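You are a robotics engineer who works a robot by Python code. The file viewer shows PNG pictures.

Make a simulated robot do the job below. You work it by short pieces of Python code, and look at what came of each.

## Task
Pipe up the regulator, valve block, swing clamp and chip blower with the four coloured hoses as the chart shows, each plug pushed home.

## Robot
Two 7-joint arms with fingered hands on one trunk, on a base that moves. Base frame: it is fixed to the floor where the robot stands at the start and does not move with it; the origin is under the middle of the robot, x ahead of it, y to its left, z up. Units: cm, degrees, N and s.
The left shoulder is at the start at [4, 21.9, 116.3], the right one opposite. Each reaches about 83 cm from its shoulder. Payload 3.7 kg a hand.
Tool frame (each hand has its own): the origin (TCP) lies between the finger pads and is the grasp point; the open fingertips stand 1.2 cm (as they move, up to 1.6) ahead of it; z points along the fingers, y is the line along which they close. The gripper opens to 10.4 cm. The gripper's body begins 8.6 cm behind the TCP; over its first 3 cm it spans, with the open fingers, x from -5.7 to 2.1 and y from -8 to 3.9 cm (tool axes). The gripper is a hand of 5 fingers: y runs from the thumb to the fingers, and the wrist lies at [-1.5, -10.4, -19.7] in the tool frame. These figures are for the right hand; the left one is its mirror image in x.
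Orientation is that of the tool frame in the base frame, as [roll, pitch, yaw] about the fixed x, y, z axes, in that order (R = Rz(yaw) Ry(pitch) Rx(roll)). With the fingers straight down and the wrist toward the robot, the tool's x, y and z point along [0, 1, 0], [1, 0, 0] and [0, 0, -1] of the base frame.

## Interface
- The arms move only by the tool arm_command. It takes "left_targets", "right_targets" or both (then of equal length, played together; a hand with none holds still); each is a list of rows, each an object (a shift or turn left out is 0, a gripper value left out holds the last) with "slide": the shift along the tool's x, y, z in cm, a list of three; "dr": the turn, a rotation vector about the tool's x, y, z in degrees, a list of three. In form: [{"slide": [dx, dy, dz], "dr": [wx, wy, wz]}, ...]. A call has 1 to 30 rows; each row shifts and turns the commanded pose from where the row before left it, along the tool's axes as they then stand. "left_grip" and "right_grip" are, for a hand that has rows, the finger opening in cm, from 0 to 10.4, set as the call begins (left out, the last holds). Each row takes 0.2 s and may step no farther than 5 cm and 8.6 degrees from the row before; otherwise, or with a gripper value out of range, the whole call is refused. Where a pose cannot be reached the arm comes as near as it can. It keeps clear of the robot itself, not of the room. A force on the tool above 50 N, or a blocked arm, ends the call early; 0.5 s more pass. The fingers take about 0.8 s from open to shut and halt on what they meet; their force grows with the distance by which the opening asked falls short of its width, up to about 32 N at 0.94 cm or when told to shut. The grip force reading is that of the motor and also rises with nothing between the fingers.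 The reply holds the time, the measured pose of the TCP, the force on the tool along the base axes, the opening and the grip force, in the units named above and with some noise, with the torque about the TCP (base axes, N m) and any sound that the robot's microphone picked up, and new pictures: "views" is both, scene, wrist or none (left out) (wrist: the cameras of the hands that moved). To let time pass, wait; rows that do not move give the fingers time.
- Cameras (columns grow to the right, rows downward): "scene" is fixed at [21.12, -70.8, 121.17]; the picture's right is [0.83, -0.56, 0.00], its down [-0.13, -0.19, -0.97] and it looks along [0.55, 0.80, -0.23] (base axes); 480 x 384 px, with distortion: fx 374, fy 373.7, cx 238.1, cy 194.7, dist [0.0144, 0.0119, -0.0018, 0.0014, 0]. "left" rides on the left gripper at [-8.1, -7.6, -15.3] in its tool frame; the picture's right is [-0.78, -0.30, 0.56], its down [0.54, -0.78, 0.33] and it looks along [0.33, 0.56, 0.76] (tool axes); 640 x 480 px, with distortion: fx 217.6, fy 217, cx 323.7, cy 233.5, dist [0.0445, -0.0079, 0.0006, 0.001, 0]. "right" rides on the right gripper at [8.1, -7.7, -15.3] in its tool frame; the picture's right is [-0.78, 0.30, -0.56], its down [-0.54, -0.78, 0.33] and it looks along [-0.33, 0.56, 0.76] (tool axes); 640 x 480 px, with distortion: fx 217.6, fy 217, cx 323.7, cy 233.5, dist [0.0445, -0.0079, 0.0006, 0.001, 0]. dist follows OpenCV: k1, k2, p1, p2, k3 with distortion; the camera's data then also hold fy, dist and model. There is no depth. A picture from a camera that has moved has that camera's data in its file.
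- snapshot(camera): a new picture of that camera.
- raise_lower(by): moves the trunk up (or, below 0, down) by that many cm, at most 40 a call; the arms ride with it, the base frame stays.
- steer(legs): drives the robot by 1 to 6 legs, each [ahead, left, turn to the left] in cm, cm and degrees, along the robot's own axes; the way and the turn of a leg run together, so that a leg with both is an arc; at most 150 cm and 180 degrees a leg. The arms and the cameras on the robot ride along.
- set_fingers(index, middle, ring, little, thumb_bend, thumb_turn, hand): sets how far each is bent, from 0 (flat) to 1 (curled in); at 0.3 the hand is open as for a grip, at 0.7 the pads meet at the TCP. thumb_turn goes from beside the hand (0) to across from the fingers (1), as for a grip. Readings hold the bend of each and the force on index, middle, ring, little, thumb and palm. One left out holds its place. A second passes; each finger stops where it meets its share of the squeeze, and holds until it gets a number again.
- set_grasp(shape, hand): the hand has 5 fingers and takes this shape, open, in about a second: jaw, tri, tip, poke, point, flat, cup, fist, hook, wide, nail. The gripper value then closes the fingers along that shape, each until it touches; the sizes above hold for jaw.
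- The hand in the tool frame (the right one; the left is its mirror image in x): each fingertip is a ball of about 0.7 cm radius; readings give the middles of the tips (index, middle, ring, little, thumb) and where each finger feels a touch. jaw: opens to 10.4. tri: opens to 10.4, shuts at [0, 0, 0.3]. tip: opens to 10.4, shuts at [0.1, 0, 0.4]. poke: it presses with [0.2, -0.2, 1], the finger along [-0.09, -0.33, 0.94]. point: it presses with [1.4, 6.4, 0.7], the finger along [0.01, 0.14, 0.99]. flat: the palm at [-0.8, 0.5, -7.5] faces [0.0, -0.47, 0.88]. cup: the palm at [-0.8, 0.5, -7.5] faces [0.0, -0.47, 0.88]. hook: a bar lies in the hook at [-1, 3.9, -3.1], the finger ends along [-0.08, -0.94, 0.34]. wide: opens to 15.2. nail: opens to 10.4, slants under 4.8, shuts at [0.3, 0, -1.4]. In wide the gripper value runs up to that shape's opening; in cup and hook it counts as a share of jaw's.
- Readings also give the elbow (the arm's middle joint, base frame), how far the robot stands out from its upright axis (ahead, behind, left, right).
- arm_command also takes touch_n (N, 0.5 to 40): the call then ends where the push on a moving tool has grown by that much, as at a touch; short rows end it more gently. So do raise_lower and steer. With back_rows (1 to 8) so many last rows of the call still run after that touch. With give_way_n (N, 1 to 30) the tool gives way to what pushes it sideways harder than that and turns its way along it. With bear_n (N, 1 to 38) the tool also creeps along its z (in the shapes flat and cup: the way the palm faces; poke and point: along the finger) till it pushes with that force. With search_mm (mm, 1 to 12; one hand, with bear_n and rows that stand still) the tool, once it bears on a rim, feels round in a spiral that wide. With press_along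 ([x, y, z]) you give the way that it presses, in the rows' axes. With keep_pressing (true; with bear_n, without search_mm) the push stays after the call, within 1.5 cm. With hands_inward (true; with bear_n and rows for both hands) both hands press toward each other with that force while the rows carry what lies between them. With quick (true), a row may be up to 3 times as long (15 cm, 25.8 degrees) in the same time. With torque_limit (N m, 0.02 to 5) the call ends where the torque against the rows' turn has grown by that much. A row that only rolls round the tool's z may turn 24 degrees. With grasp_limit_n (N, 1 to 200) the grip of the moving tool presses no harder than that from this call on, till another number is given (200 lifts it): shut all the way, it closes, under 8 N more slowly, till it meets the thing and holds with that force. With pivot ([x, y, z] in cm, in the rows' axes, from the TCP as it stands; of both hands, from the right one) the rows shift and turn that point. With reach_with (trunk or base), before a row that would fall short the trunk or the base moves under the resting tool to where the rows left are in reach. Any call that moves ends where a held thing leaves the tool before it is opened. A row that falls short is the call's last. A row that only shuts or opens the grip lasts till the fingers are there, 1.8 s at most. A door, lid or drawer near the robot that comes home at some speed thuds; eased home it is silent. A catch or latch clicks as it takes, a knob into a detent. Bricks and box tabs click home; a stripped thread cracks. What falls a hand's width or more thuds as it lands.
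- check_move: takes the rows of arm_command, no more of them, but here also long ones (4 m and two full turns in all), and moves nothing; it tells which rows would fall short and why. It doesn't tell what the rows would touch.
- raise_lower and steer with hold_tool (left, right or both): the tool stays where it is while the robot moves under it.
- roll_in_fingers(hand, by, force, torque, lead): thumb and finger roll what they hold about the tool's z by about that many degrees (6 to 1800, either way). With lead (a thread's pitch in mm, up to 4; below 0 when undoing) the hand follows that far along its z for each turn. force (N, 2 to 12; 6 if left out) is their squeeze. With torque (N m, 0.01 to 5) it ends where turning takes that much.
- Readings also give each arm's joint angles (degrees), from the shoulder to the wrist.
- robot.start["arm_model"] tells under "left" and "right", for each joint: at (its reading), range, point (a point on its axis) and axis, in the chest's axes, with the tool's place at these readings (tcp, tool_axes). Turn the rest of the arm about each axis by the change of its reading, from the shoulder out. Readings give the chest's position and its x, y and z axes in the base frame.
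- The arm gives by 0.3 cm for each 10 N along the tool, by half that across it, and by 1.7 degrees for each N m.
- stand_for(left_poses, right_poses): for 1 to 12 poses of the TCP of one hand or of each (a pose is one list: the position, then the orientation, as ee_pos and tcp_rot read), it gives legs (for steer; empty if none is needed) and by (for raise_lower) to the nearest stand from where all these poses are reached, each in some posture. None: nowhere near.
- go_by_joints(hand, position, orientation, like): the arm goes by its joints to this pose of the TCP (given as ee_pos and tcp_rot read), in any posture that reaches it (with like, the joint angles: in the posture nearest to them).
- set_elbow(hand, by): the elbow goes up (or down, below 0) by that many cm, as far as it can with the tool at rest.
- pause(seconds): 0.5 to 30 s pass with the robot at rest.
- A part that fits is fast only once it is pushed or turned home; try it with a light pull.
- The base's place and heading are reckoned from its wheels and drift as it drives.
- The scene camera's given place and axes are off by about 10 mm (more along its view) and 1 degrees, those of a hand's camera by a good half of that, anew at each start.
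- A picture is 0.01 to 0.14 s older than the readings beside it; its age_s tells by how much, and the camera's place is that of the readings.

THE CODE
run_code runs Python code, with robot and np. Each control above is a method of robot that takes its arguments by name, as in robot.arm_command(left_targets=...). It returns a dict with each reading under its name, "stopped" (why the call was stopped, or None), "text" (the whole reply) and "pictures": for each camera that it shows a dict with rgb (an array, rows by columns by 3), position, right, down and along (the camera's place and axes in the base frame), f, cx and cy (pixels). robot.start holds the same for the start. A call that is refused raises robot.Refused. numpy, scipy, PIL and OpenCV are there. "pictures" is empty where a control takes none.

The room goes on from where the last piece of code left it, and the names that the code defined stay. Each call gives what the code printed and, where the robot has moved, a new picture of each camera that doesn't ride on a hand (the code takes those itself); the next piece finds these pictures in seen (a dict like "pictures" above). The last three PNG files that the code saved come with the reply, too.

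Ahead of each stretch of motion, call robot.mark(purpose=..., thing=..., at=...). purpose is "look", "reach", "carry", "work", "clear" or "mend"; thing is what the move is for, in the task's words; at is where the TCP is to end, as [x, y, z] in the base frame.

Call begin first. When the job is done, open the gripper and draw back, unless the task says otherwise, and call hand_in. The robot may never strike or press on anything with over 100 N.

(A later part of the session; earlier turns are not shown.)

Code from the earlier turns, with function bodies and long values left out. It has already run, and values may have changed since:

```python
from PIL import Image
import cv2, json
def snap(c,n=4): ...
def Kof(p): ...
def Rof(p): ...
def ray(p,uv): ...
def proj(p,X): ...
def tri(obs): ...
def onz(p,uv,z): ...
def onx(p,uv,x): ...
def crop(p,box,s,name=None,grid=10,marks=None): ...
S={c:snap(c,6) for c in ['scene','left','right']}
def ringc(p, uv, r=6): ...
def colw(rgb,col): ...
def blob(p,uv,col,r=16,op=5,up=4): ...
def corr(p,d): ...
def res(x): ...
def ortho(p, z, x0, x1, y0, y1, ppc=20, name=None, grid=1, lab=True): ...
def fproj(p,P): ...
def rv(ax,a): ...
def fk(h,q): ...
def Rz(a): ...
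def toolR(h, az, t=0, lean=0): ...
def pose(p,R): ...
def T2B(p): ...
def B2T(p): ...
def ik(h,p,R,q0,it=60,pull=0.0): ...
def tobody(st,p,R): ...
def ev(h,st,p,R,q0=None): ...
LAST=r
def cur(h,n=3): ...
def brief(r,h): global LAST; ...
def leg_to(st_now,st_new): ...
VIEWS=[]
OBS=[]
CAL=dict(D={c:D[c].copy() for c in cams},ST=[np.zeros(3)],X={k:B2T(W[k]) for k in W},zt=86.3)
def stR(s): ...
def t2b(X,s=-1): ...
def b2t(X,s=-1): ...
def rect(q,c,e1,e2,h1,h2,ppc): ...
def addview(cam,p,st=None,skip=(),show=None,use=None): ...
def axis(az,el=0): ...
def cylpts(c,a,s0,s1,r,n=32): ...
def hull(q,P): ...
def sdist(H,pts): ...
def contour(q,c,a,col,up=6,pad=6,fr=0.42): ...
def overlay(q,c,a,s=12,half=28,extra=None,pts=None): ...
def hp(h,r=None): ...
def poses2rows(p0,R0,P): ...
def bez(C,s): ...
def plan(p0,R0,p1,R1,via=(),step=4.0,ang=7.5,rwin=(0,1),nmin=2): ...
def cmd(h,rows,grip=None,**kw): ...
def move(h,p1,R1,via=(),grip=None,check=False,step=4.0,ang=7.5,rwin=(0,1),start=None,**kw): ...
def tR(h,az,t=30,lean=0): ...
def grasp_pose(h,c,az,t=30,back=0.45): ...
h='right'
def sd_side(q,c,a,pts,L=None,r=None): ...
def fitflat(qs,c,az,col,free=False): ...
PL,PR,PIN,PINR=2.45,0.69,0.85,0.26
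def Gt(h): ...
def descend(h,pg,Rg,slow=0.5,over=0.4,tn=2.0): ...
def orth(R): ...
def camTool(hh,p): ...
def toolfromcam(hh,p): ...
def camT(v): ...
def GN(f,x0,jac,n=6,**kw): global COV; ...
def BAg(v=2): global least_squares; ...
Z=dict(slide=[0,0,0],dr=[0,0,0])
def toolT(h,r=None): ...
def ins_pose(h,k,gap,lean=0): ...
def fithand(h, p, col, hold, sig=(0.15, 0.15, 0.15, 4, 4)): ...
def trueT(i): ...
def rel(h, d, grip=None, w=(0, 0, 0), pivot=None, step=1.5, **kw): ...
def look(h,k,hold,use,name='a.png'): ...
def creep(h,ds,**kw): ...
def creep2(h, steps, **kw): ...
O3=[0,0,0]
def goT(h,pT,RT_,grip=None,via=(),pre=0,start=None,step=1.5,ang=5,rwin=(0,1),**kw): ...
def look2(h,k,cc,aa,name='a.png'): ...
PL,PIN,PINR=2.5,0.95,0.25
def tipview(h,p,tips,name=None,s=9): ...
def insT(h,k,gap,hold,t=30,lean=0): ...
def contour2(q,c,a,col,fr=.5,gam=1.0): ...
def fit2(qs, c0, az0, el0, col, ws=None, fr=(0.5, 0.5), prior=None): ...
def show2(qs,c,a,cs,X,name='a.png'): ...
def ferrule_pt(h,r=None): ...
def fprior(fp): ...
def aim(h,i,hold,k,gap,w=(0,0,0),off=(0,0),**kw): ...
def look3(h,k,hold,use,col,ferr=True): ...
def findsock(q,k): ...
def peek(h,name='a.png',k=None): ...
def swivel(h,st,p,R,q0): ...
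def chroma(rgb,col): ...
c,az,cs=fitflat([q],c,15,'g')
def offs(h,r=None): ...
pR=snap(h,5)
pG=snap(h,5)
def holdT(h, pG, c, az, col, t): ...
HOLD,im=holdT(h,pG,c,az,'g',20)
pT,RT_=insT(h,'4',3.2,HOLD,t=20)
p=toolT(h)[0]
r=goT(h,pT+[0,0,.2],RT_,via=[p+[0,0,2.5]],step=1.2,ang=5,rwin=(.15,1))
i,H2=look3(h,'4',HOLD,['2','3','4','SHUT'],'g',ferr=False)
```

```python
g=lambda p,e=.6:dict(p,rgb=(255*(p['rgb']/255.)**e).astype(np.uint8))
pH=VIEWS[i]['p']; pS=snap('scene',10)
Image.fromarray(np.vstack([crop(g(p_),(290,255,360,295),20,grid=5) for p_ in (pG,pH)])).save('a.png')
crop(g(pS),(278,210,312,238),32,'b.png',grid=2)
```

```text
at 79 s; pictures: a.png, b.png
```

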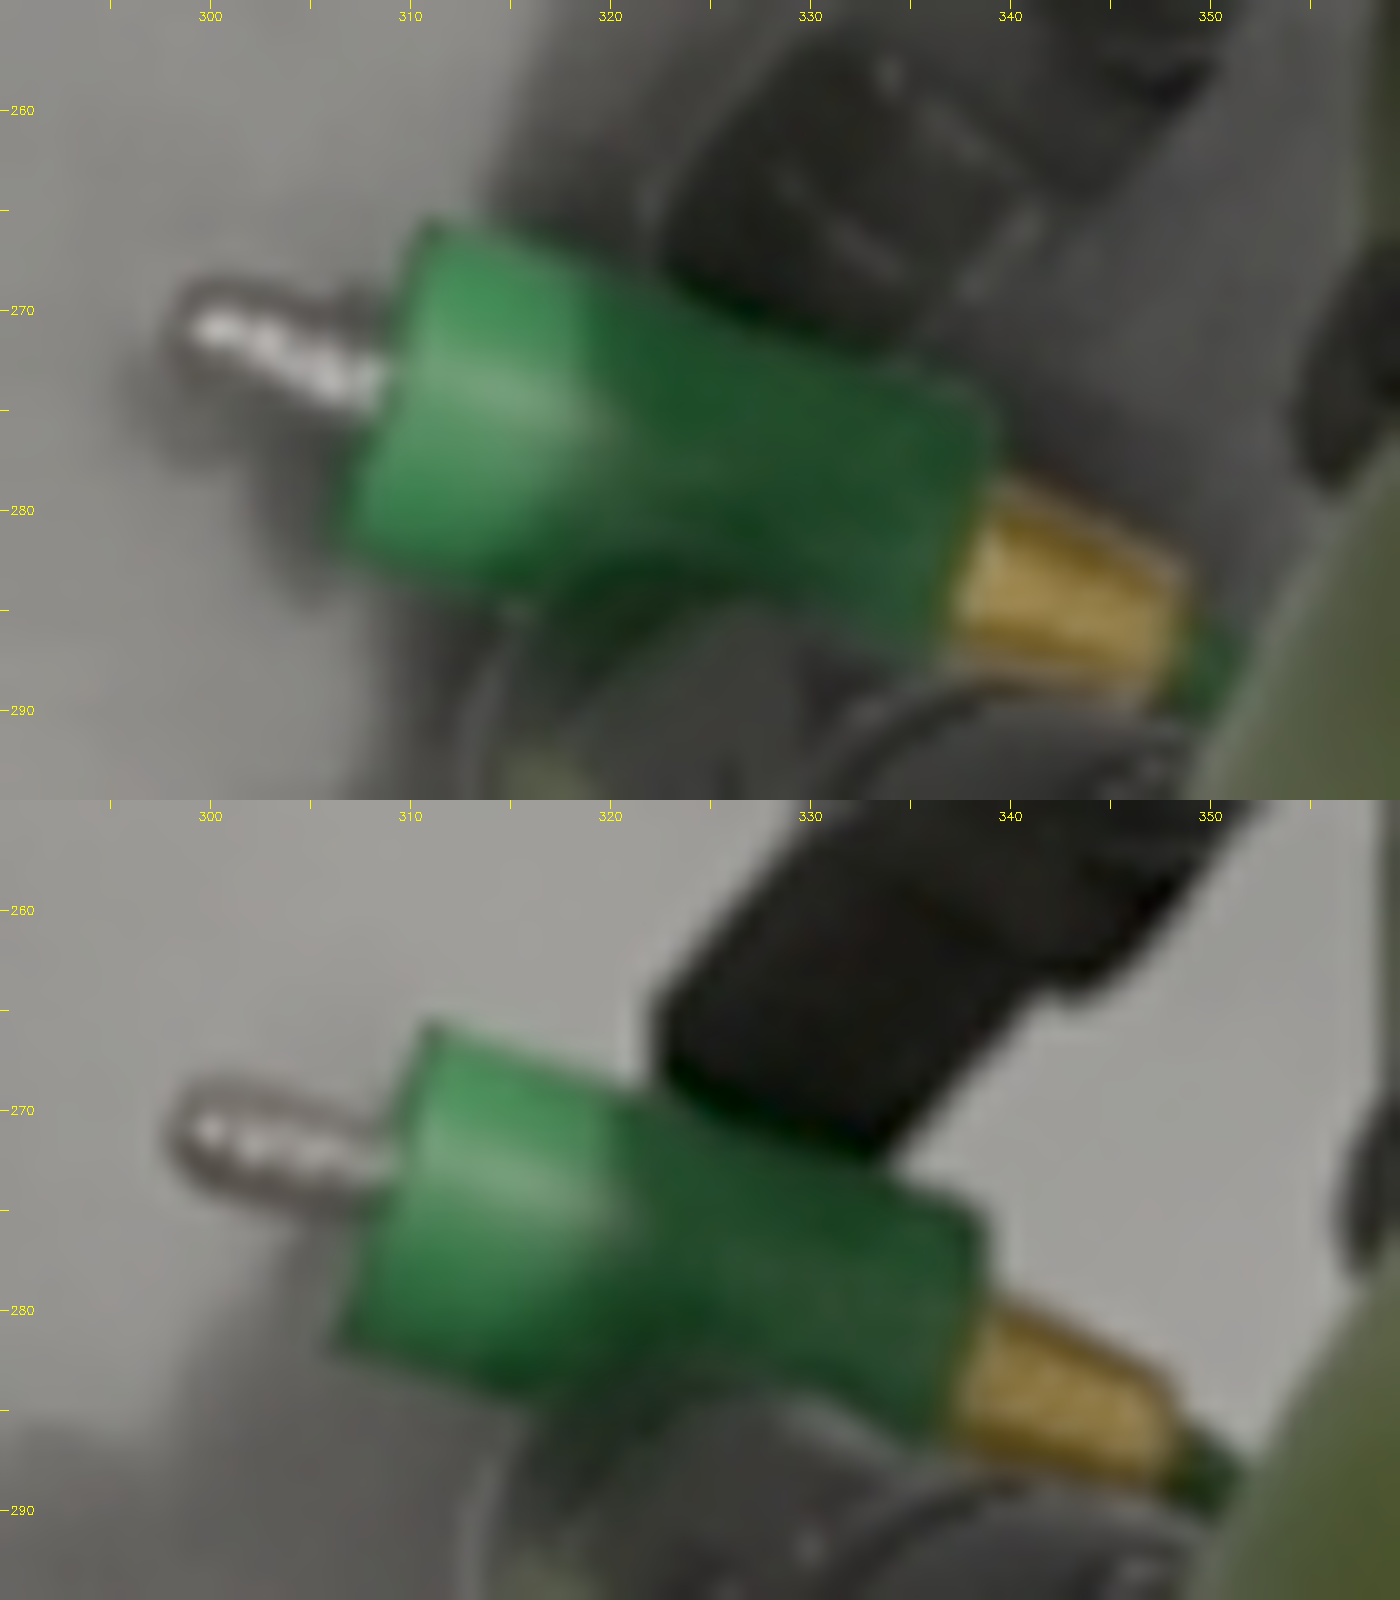

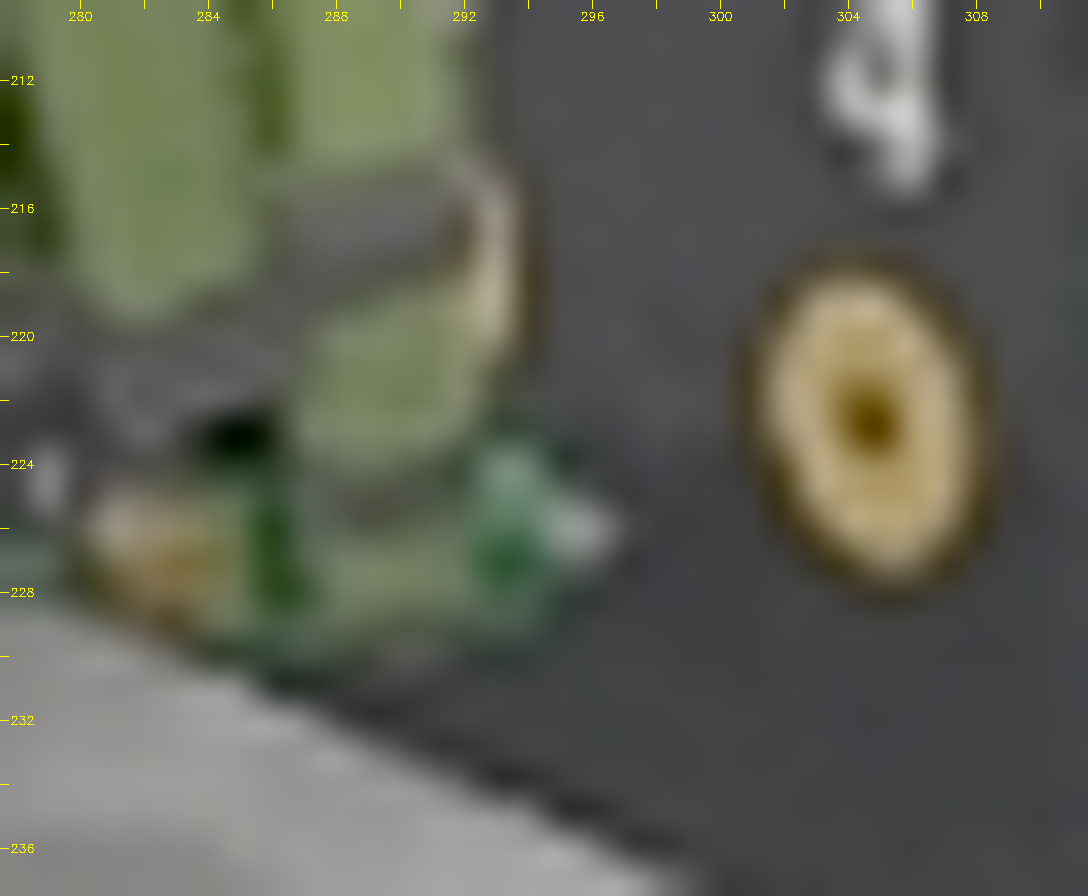

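```python
def hold_from_px(h,ball,ferr,t,down=0.45):
    # both points lie 'down' cm under the TCP, as they did on the table with the hand tilted by t
    q=camTool(h,S[h]); dn=toolR(h,0,t).T@[0,0,-1.]; P=[]
    for uv in (ball,ferr):
        o,d=ray(q,uv); P.append(o+d*(down-o@dn)/(d@dn))
    a=P[0]-P[1]; L=np.linalg.norm(a); a/=L; print('  ball-ferrule %.2f'%L)
    return dict(c=P[0]-a*(PL/2+PIN-PINR),a=a)
HOLD=hold_from_px(h,(300.7,271.3),(343,284.2),20.4); print(HOLD)
p,R=trueT(i); qs=camT(dict(cam='scene',p=pS,st=0)); X=CAL['X']['4']
cc=p+R@HOLD['c']; aa=R@HOLD['a']; print(cc+aa*2.2-X,aa,fproj(qs,cc+aa*1.95),fproj(qs,cc-aa*1.75))
q=camT(VIEWS[i]); print(tri([(q,(300.7,271.3)),(qs,(295.7,226.0))]),tri([(q,(343,284.2)),(qs,(282.5,226.8))]))
Image.fromarray(pH['rgb']).resize((1280,960),Image.LANCZOS).save('a.png')
```

```text
ball-ferrule 3.85
{'c': array([ 0.22, -0.15,  0.56]), 'a': array([ 0.93, -0.1 ,  0.35])}
[-3.01 -0.23 -0.11] [ 0.98 -0.18 -0.  ] [[295.49 225.08]] [[282.83 226.55]]
(array([87.25,  5.64, 90.49]), [array([-0.1, -0.1]), array([-0.1,  0. ])]) (array([83.48,  6.38, 90.67]), [array([-0.2, -0.2]), array([-0.1, -0. ])])
at 79 s; pictures: a.png
```

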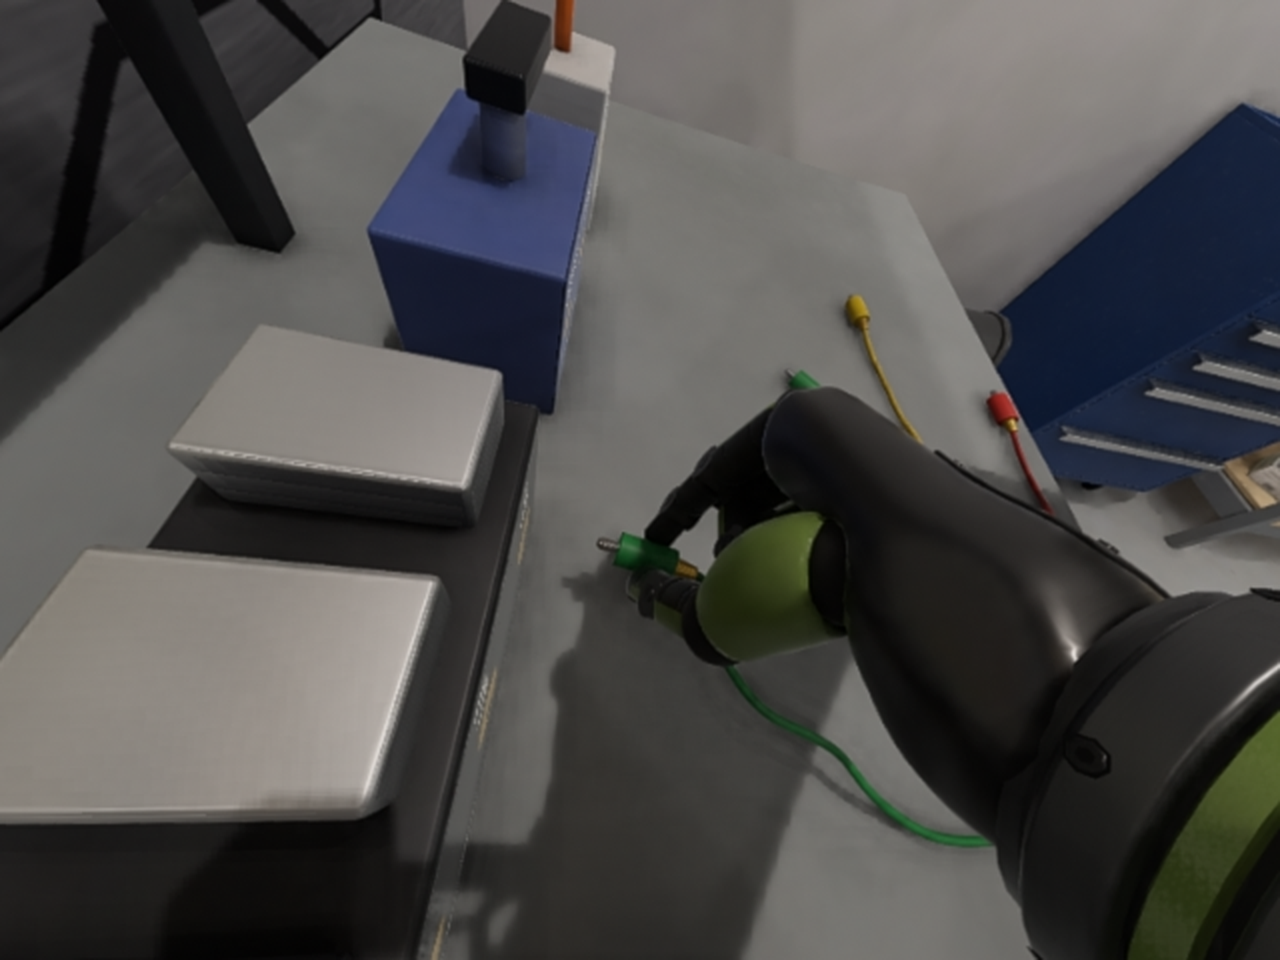

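```python
HOLD=hold_from_px(h,(300.7,271.3),(343,284.2),20.4,down=.63); PIN=1.02
HOLD=hold_from_px(h,(300.7,271.3),(343,284.2),20.4,down=.63)
r=aim(h,i,HOLD,'4',0.8,w=(0,-1.5,10)); offs(h)
def look4(h,k,hold,name='a.png',use=None):
    pH=snap(h,5); pS=snap('scene',10); i,im=addview(h,pH,use=use or [k]); 
    if any(o[0]==i for o in OBS): BAg(0)
    p,R=trueT(i); cc=p+R@hold['c']; aa=R@hold['a']; X=CAL['X'][k]; print('tcp',p,toolT(h)[0],'tip-socket',cc+aa*(PL/2+PIN)-X,'axis',aa)
    q=g(camT(VIEWS[i])); qs=g(camT(dict(cam='scene',p=pS,st=0)))
    ring=list(cylpts(X,axis(0),0,0,1.2,8)[:8])
    Image.fromarray(np.hstack([overlay(q,cc+aa*.8,aa,14,30,extra=[X]+ring) if 0 else ov2(q,cc,aa,X,14,30,ring),ov2(qs,cc,aa,X,30,14,[])])).save(name)
    return i,pS
def ov2(q,c,a,X,s,half,extra):
    u=fproj(q,c+a*1.0)[0];x0,y0=int(u[0])-half,int(u[1])-half
    M=np.array([[s,0,-(x0-.5)*s-.5],[0,s,-(y0-.5)*s-.5]],float)
    im=cv2.warpAffine(q['rgb'],M,(2*half*s,2*half*s),flags=cv2.INTER_CUBIC); f=lambda uv:((np.array(uv)-[x0,y0]+.5)*s-.5)
    for s0,s1,rr in [(-PL/2,PL/2,PR),(PL/2,PL/2+PIN,PINR),(-PL/2-1.0,-PL/2,.35)]:
        cv2.polylines(im,[f(hull(q,cylpts(c,a,s0,s1,rr))).round().astype(np.int32)],True,(255,0,255),1)
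    for e in [X]+list(extra): cv2.drawMarker(im,tuple(f(fproj(q,e)[0]).round().astype(int).tolist()),(0,255,255),cv2.MARKER_CROSS,7,1)
    cv2.putText(im,'x0 %d y0 %d s %d'%(x0,y0,s),(5,15),0,.5,(255,255,0),1); return im
i,pS=look4(h,'4',HOLD)
```

```text
ball-ferrule 3.89
  ball-ferrule 3.89
shift [ 2.18 -0.15  0.22] axis [ 1.   -0.    0.03]
t 80.4 stop None pos [87.22, -1.4, 91.43] rot [179.9, -21.6, -10.0] F [-0.9, -0.5, 0.1] w 1.06 gf 17.7 
  q [70.0, 33.7, -77.8, 70.8, 38.6, -108.9, 153.9] elb [60.53, -11.3, 112.38] ff [15.4, 0.0, 0.1, 0.0, 15.3, 0.1] tips [0.15, 0.98, 0.39] [-0.06, -1.27, 0.23]
  > right_touch: [[0.18, 0.66, 0.37], -, -, -, [-0.05, -0.73, 0.27]]
  > right joints allow a turn about the tool's z of: [40.0, -150.0]
  tips(table) [87.21  4.87 91.12] [87.16  7.13 91.19] contact-tip [array([0.05, 0.32, 0.03]), array([-0.03, -0.54, -0.03])]
right 17 {}
tcp [87.13  5.86 91.38] [87.02  5.87 91.43] tip-socket [-0.77 -0.03 -0.01] axis [1.   0.   0.02]
at 80 s; pictures: scene, a.png
```

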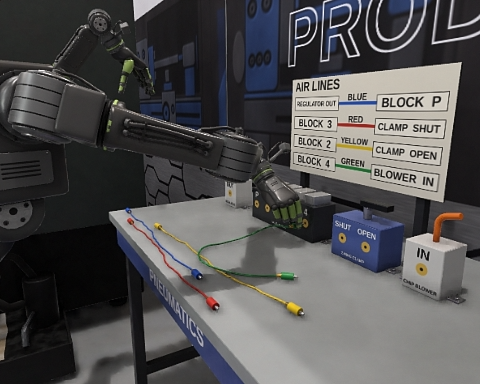

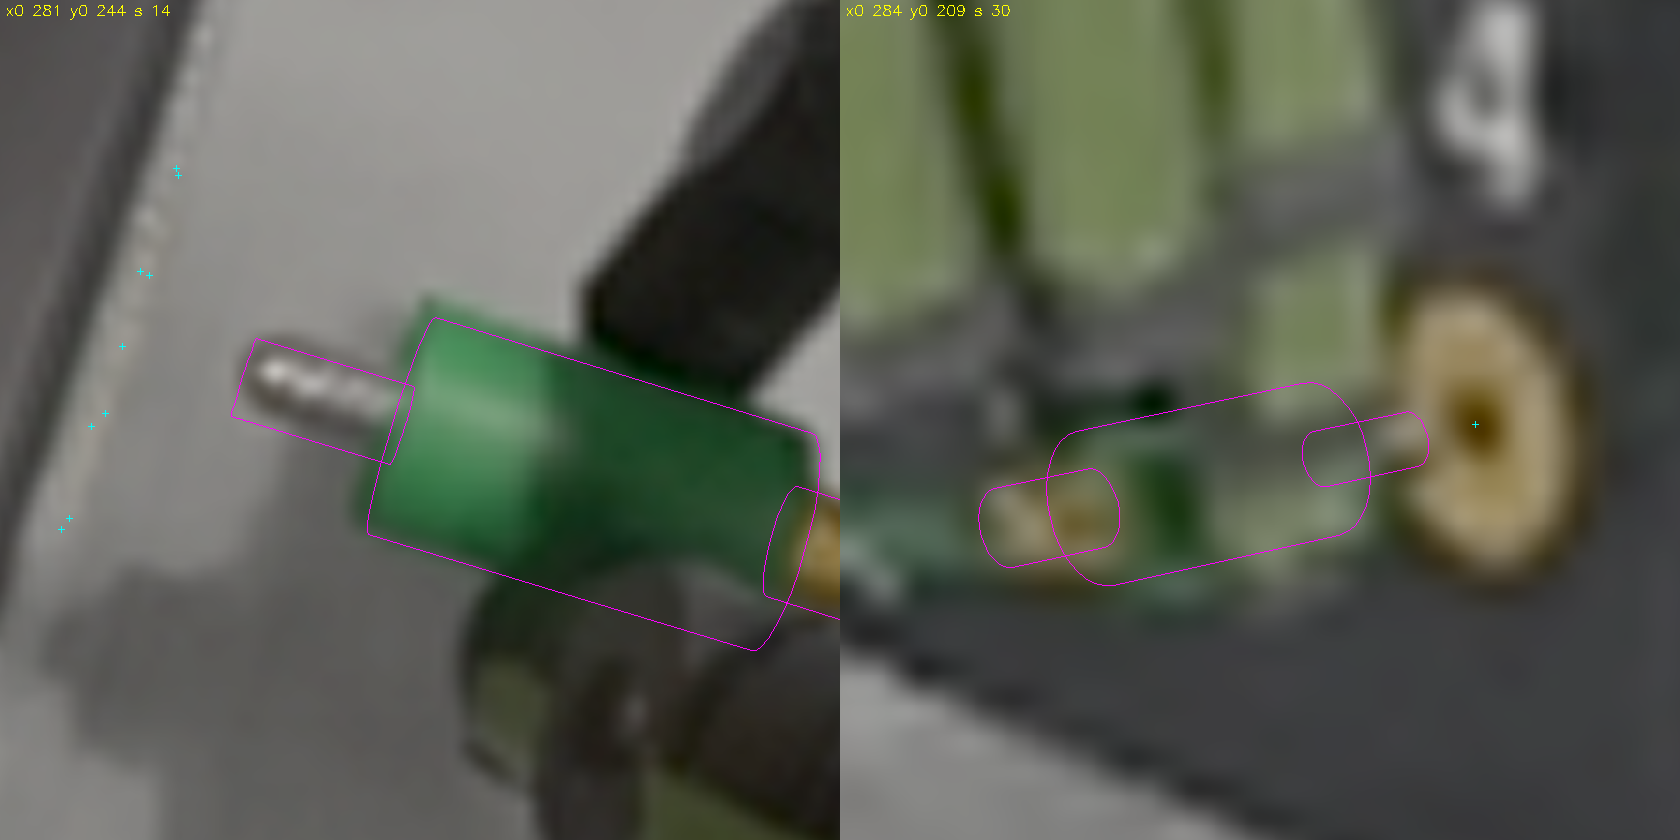

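```python
robot.mark(purpose='work',thing='green hose plug into block 4',at=[float(v) for v in t2b([88.9,5.9,91.4])])
r=creep2(h,[([.2,.01,0],O3)]*3+[([.12,0,0],O3)]*11,touch_n=4); offs(h)
pR,pS=peek(h,k='4')
```

```text
t 83.0 stop stopped in row 10 (right hand): the force on the tool changed by as much as was asked; the commanded pose now lies on the row's line, as far along as the tool got pos [88.28, -1.49, 91.31] rot [179.8, -21.6, -10.0] F [-2.6, 0.7, 0.2] w 1.11 gf 17.7 
  q [70.5, 32.2, -77.7, 67.0, 38.0, -107.4, 152.1] elb [60.94, -10.46, 112.3] ff [15.9, 0.1, 0.0, 0.0, 16.8, 0.0] tips [0.15, 0.98, 0.39] [-0.06, -1.27, 0.23]
  > right_touch: [[0.05, 0.71, 0.4], -, -, -, [0.01, -0.7, 0.34]]
  > right joints allow a turn about the tool's z of: [40.0, -150.0]
  > stopped in row 10 (right hand): the force on the tool changed by as much as was asked; the commanded pose now lies on the row's line, as far along as the tool got
  F table [-2.65  0.48  0.2 ] tq [ 0.02 -0.04  0.03] tcp [88.08  5.87 91.31]
  tips(table) [88.27  4.86 91.01] [88.23  7.13 91.07] contact-tip [array([-0.06,  0.28, -0.05]), array([ 0.05, -0.58, -0.07])]
tcp [88.26  5.81 91.32]
at 83 s; pictures: scene, a.png
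```

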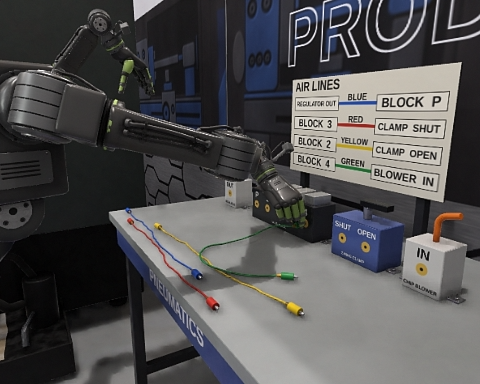

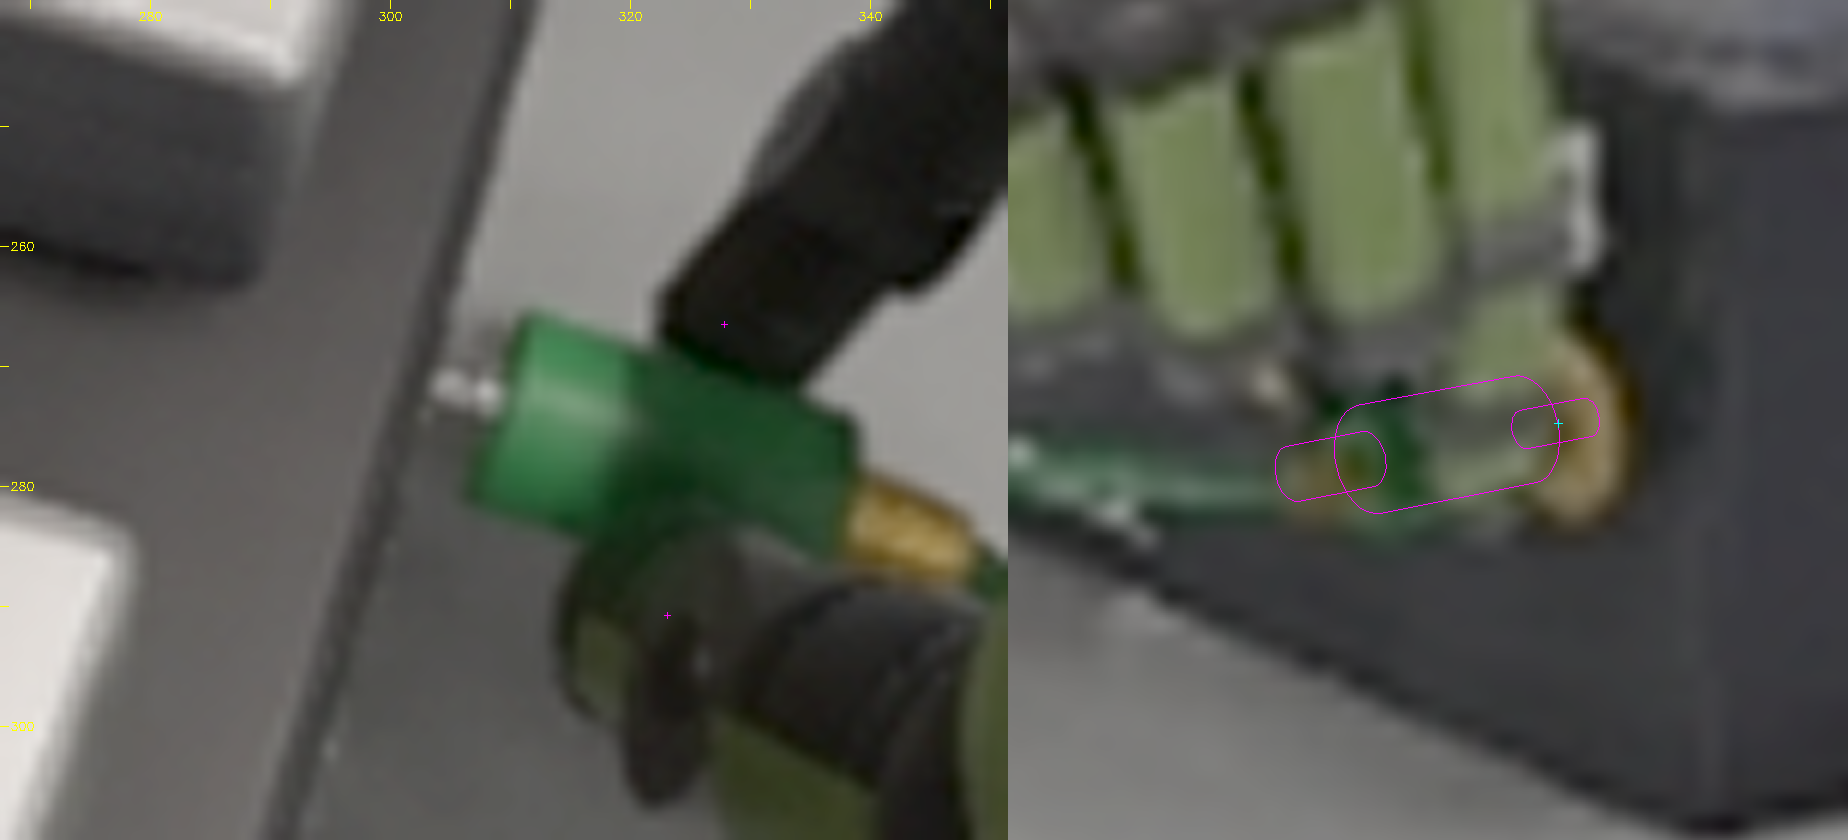

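```python
r=creep2(h,[([.12,0,0],O3)]*6+[(O3,O3)]*2,touch_n=25); offs(h)
pR,pS=peek(h,k='4')
```

```text
t 84.8 stop None pos [88.59, -1.57, 91.44] rot [179.7, -21.3, -10.1] F [-10.2, 1.7, 1.1] w 1.12 gf 18.5 
  q [70.8, 31.2, -77.7, 64.7, 37.9, -106.8, 151.0] elb [60.93, -9.92, 112.29] ff [16.4, 0.0, 0.0, 0.0, 16.0, 0.0] tips [0.07, 1.16, 0.44] [-0.09, -1.07, 0.15]
  > left_mean force: [0.31, -0.2, -0.15]
  > right_mean force: [-10.08, 0.5, 0.44]
  > right_touch: [[0.06, 0.76, 0.37], -, -, -, [-0.09, -0.74, 0.23]]
  > right joints allow a turn about the tool's z of: [50.0, -150.0]
  F table [-10.31   0.86   1.1 ] tq [ 0.    0.   -0.02] tcp [88.4   5.81 91.44]
  tips(table) [88.51  4.64 91.06] [88.47  6.88 91.26] contact-tip [array([0.  , 0.4 , 0.06]), array([-0.  , -0.33, -0.07])]
tcp [88.49  5.86 91.39]
at 85 s; pictures: scene, a.png
```

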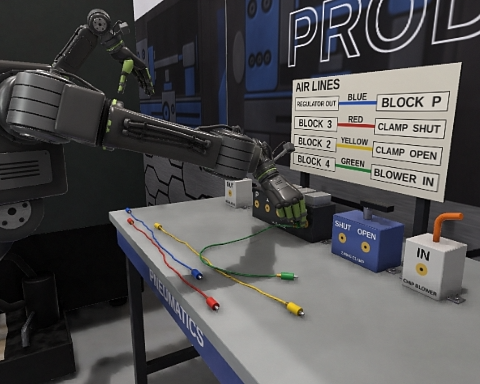

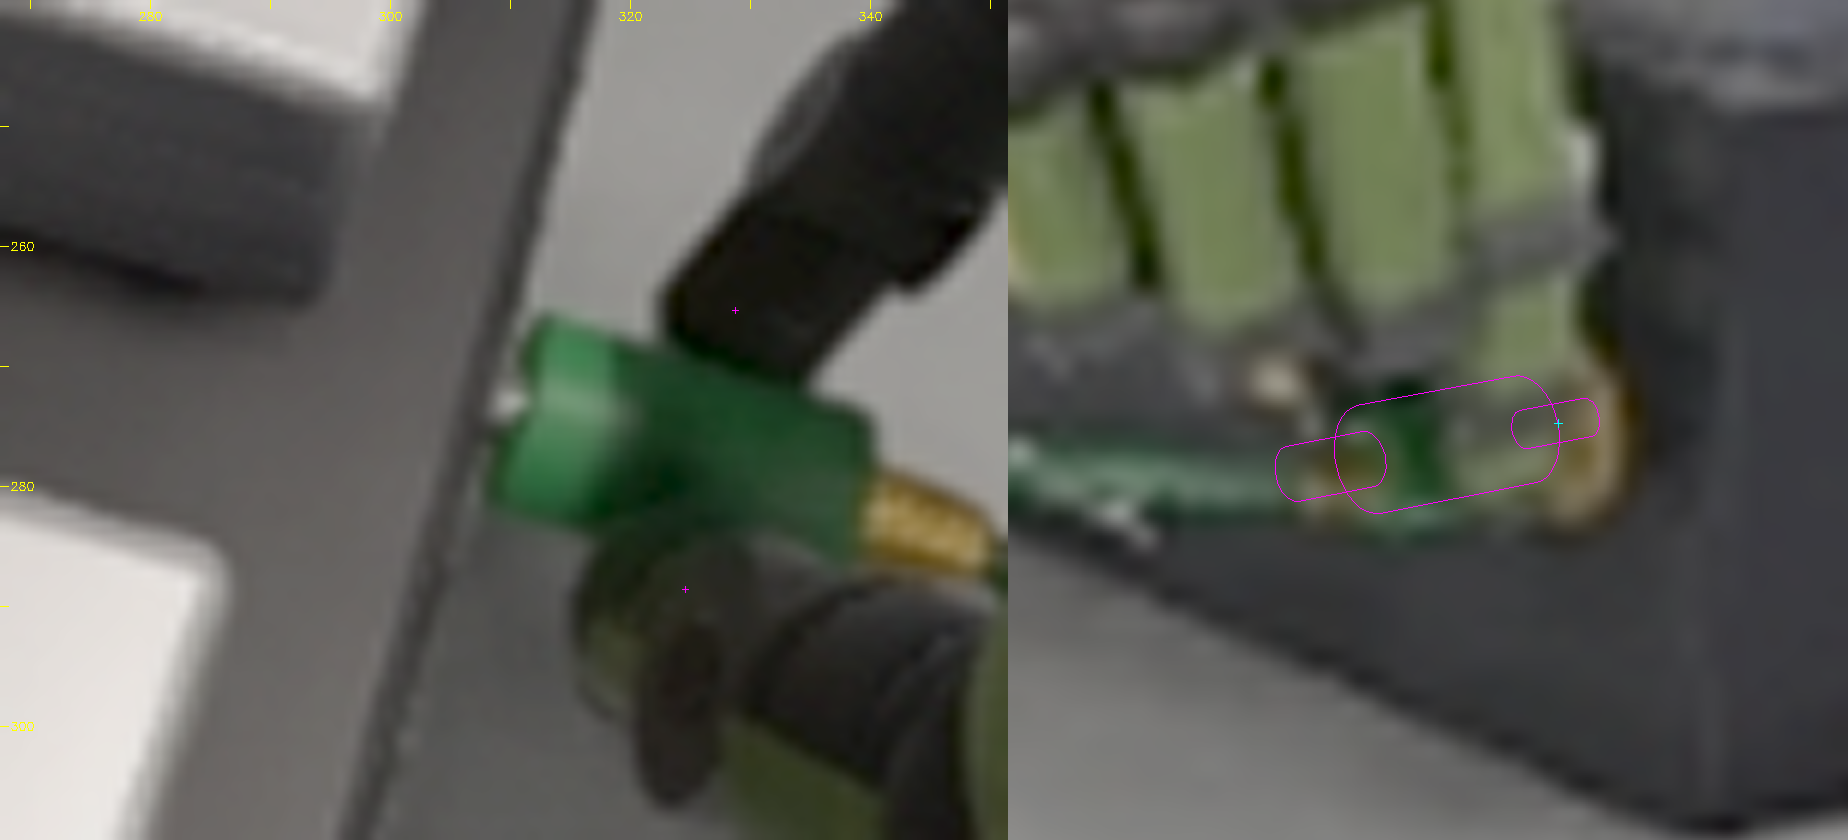

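```python
r=creep2(h,[([.11,0,0],O3)]*4+[(O3,O3)]*2,touch_n=25); offs(h)
pR,pS=peek(h,k='4')
```

```text
t 86.2 stop None pos [88.94, -1.56, 91.39] rot [179.5, -21.2, -10.0] F [-10.0, 0.1, 1.5] w 1.12 gf 18.2 
  q [71.0, 30.7, -77.7, 63.3, 37.7, -106.3, 150.4] elb [60.96, -9.59, 112.62] ff [16.3, 0.0, 0.0, 0.0, 15.9, 0.0] tips [0.07, 1.16, 0.44] [-0.09, -1.07, 0.15]
  > left_mean force: [-0.39, -0.09, -0.39]
  > right_mean force: [-11.12, 0.18, 1.41]
  > right_touch: [[0.03, 0.8, 0.38], -, -, -, [0.0, -0.72, 0.3]]
  > right joints allow a turn about the tool's z of: [50.0, -150.0]
  > heard: snap
  F table [-9.97 -0.72  1.5 ] tq [-0.01  0.01 -0.03] tcp [88.74  5.85 91.39]
  tips(table) [88.86  4.67 91.01] [88.82  6.92 91.21] contact-tip [array([-0.02,  0.36,  0.04]), array([ 0.1 , -0.36, -0.1 ])]
tcp [88.84  6.02 91.36]
at 86 s; pictures: scene, a.png
```

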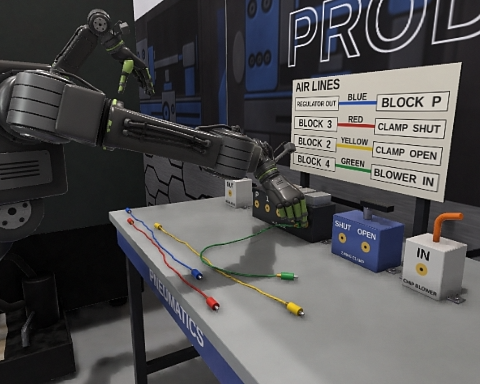

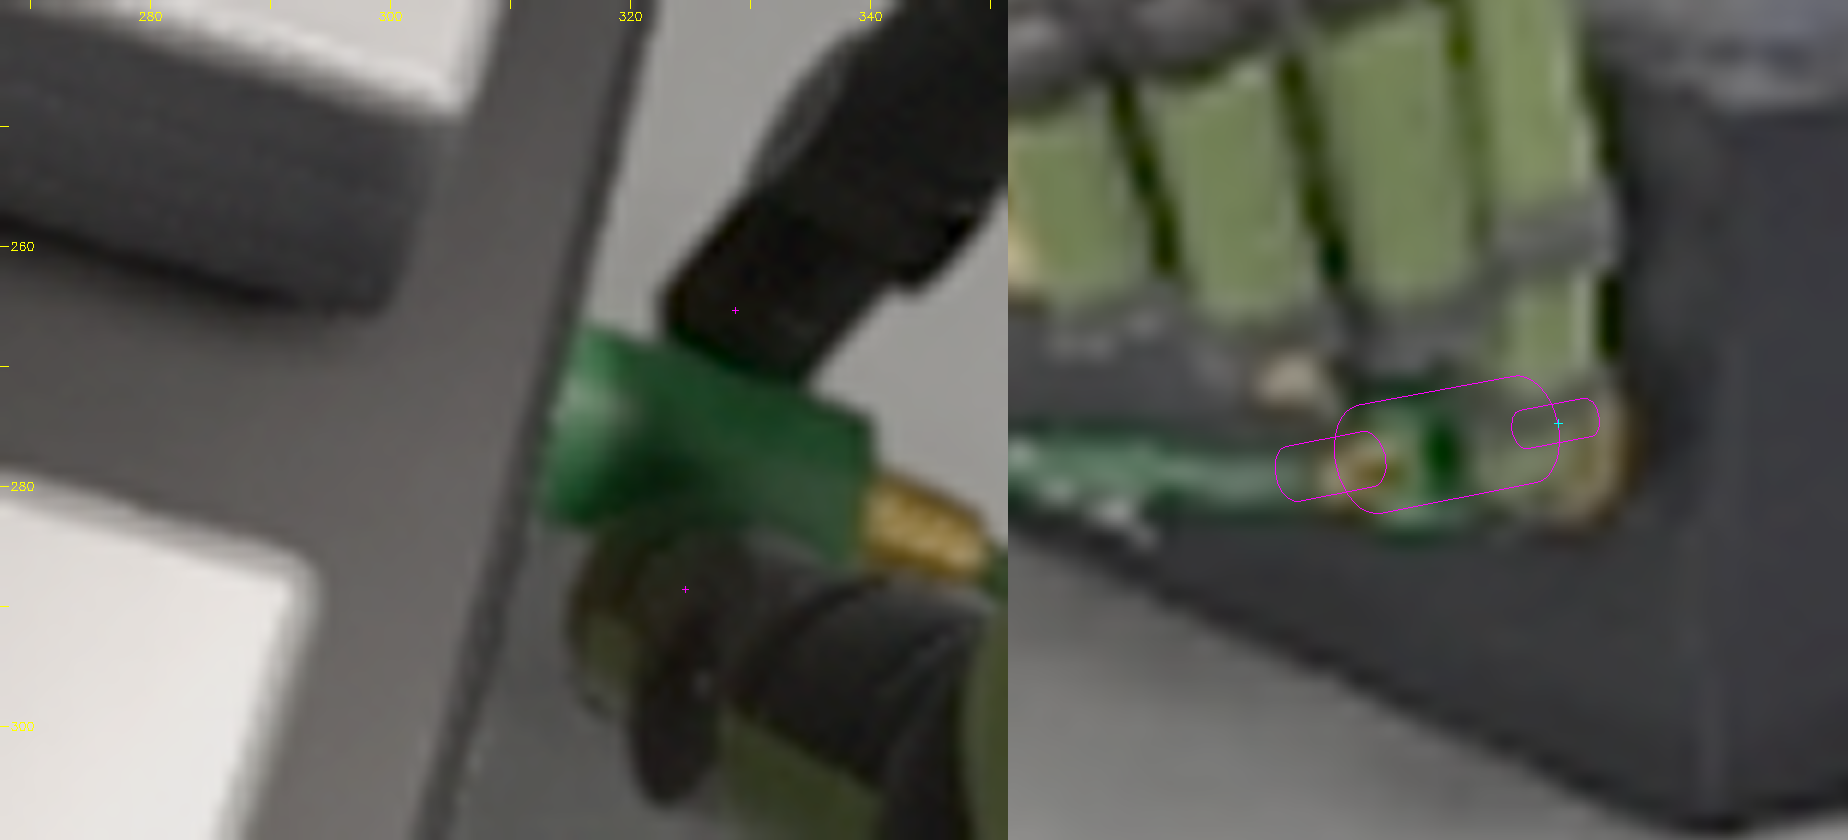

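```python
r=creep2(h,[([.1,0,0],O3)]*3+[(O3,O3)]*2,touch_n=25); offs(h)
pR,pS=peek(h,k='4')
```

```text
t 87.5 stop None pos [89.03, -1.43, 91.45] rot [179.7, -21.5, -10.1] F [-15.2, -0.7, 2.9] w 1.11 gf 18.0 
  q [71.1, 30.3, -77.7, 62.4, 37.5, -105.8, 150.1] elb [60.87, -9.44, 112.43] ff [16.9, 0.0, 0.1, 0.0, 16.0, 0.1] tips [0.07, 1.16, 0.44] [-0.03, -1.16, 0.21]
  > left_mean force: [0.04, 0.04, 0.62]
  > right_mean force: [-15.63, 1.32, 2.91]
  > right_touch: [[0.03, 0.74, 0.36], -, -, -, [0.08, -0.72, 0.3]]
  > right joints allow a turn about the tool's z of: [50.0, -150.0]
  F table [-15.09  -1.94   2.9 ] tq [-0.01  0.02 -0.03] tcp [88.82  5.99 91.45]
  tips(table) [88.94  4.81 91.07] [88.98  7.14 91.24] contact-tip [array([-0.03,  0.42,  0.06]), array([ 0.09, -0.45, -0.04])]
tcp [88.97  6.08 91.4 ]
at 88 s; pictures: scene, a.png
```

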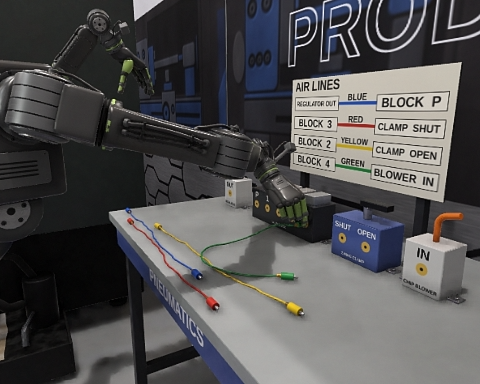

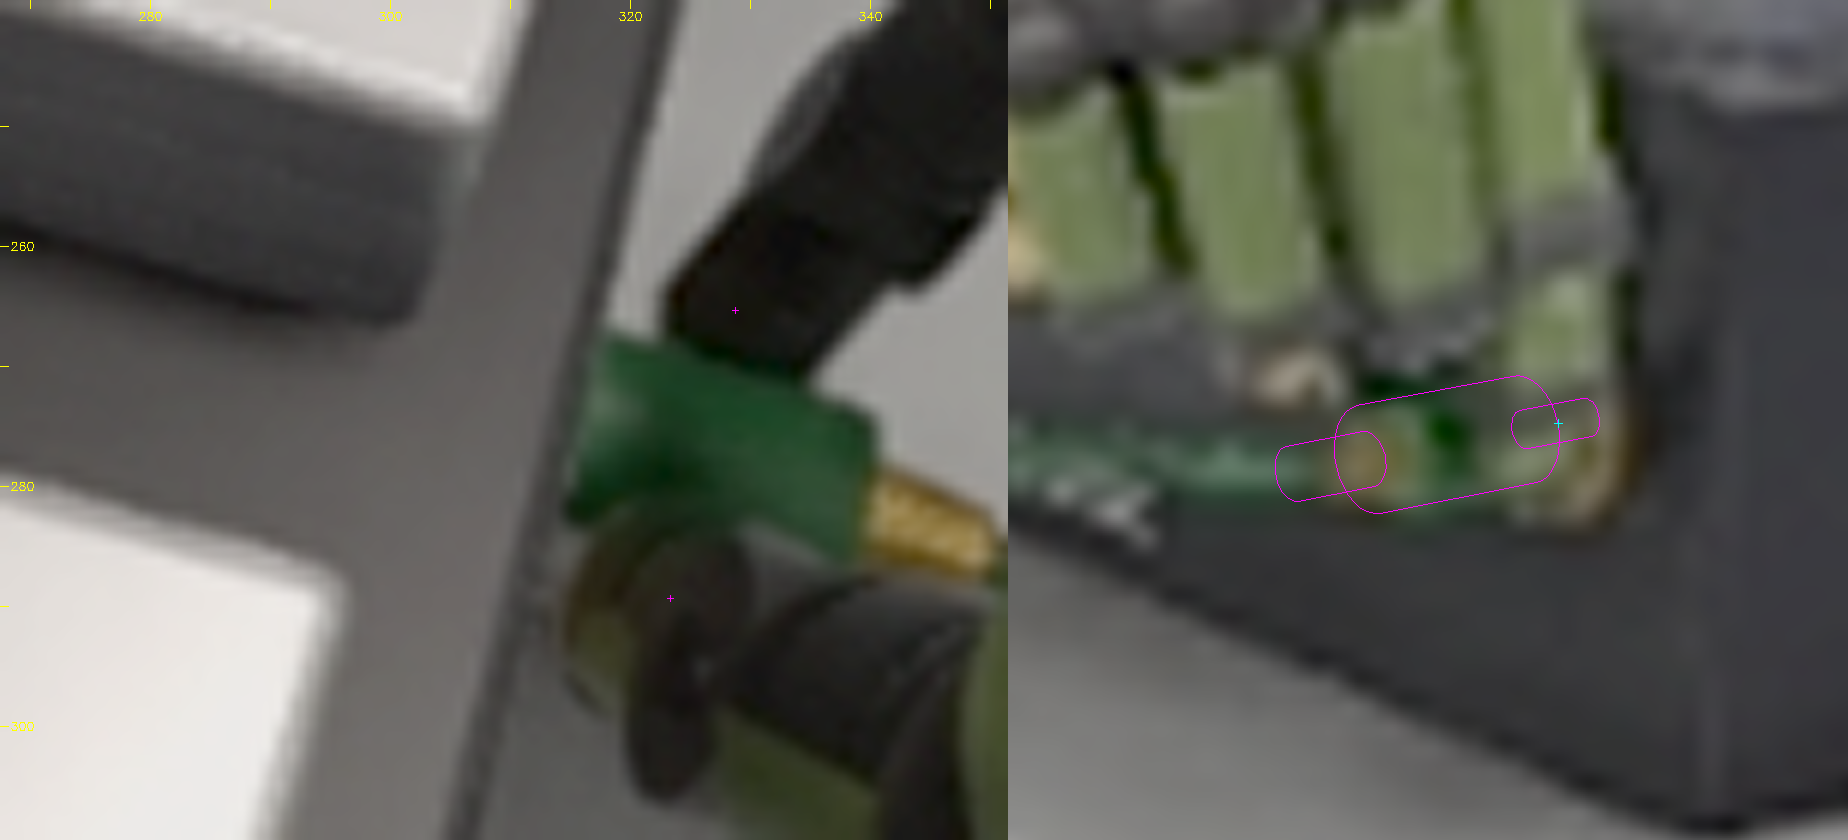

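```python
robot.mark(purpose='work',thing='light pull on green plug in block 4',at=[float(v) for v in t2b([88.6,5.95,91.4])])
r=creep2(h,[([-.25,0,0],O3)]*3+[([-.13,0,0],O3)]*3+[(O3,O3)]*2); offs(h)
pR,pS=peek(h,k='4')
```

```text
t 89.2 stop None pos [88.63, -1.42, 91.36] rot [180.0, -22.0, -9.9] F [5.4, 1.5, 1.1] w 1.12 gf 17.7 
  q [70.3, 32.1, -77.2, 66.9, 37.3, -107.1, 152.0] elb [60.54, -10.36, 112.27] ff [14.4, 0.0, 0.1, 0.1, 16.6, 0.0] tips [0.21, 1.15, 0.28] [0.23, -1.22, 0.17]
  > left_mean force: [0.01, 0.12, -0.06]
  > right_mean force: [5.01, 1.59, 0.05]
  > right_touch: [[0.12, 0.7, 0.37], -, -, -, [0.35, -0.77, 0.32]]
  > right joints allow a turn about the tool's z of: [40.0, -150.0]
  F table [5.26 1.94 1.1 ] tq [-0.02 -0.02  0.07] tcp [88.42  5.97 91.36]
  tips(table) [88.62  4.79 91.18] [88.81  7.16 91.29] contact-tip [array([-0.01,  0.45, -0.12]), array([ 0.13, -0.46, -0.09])]
tcp [88.6   5.95 91.34]
at 89 s; pictures: scene, a.png
```

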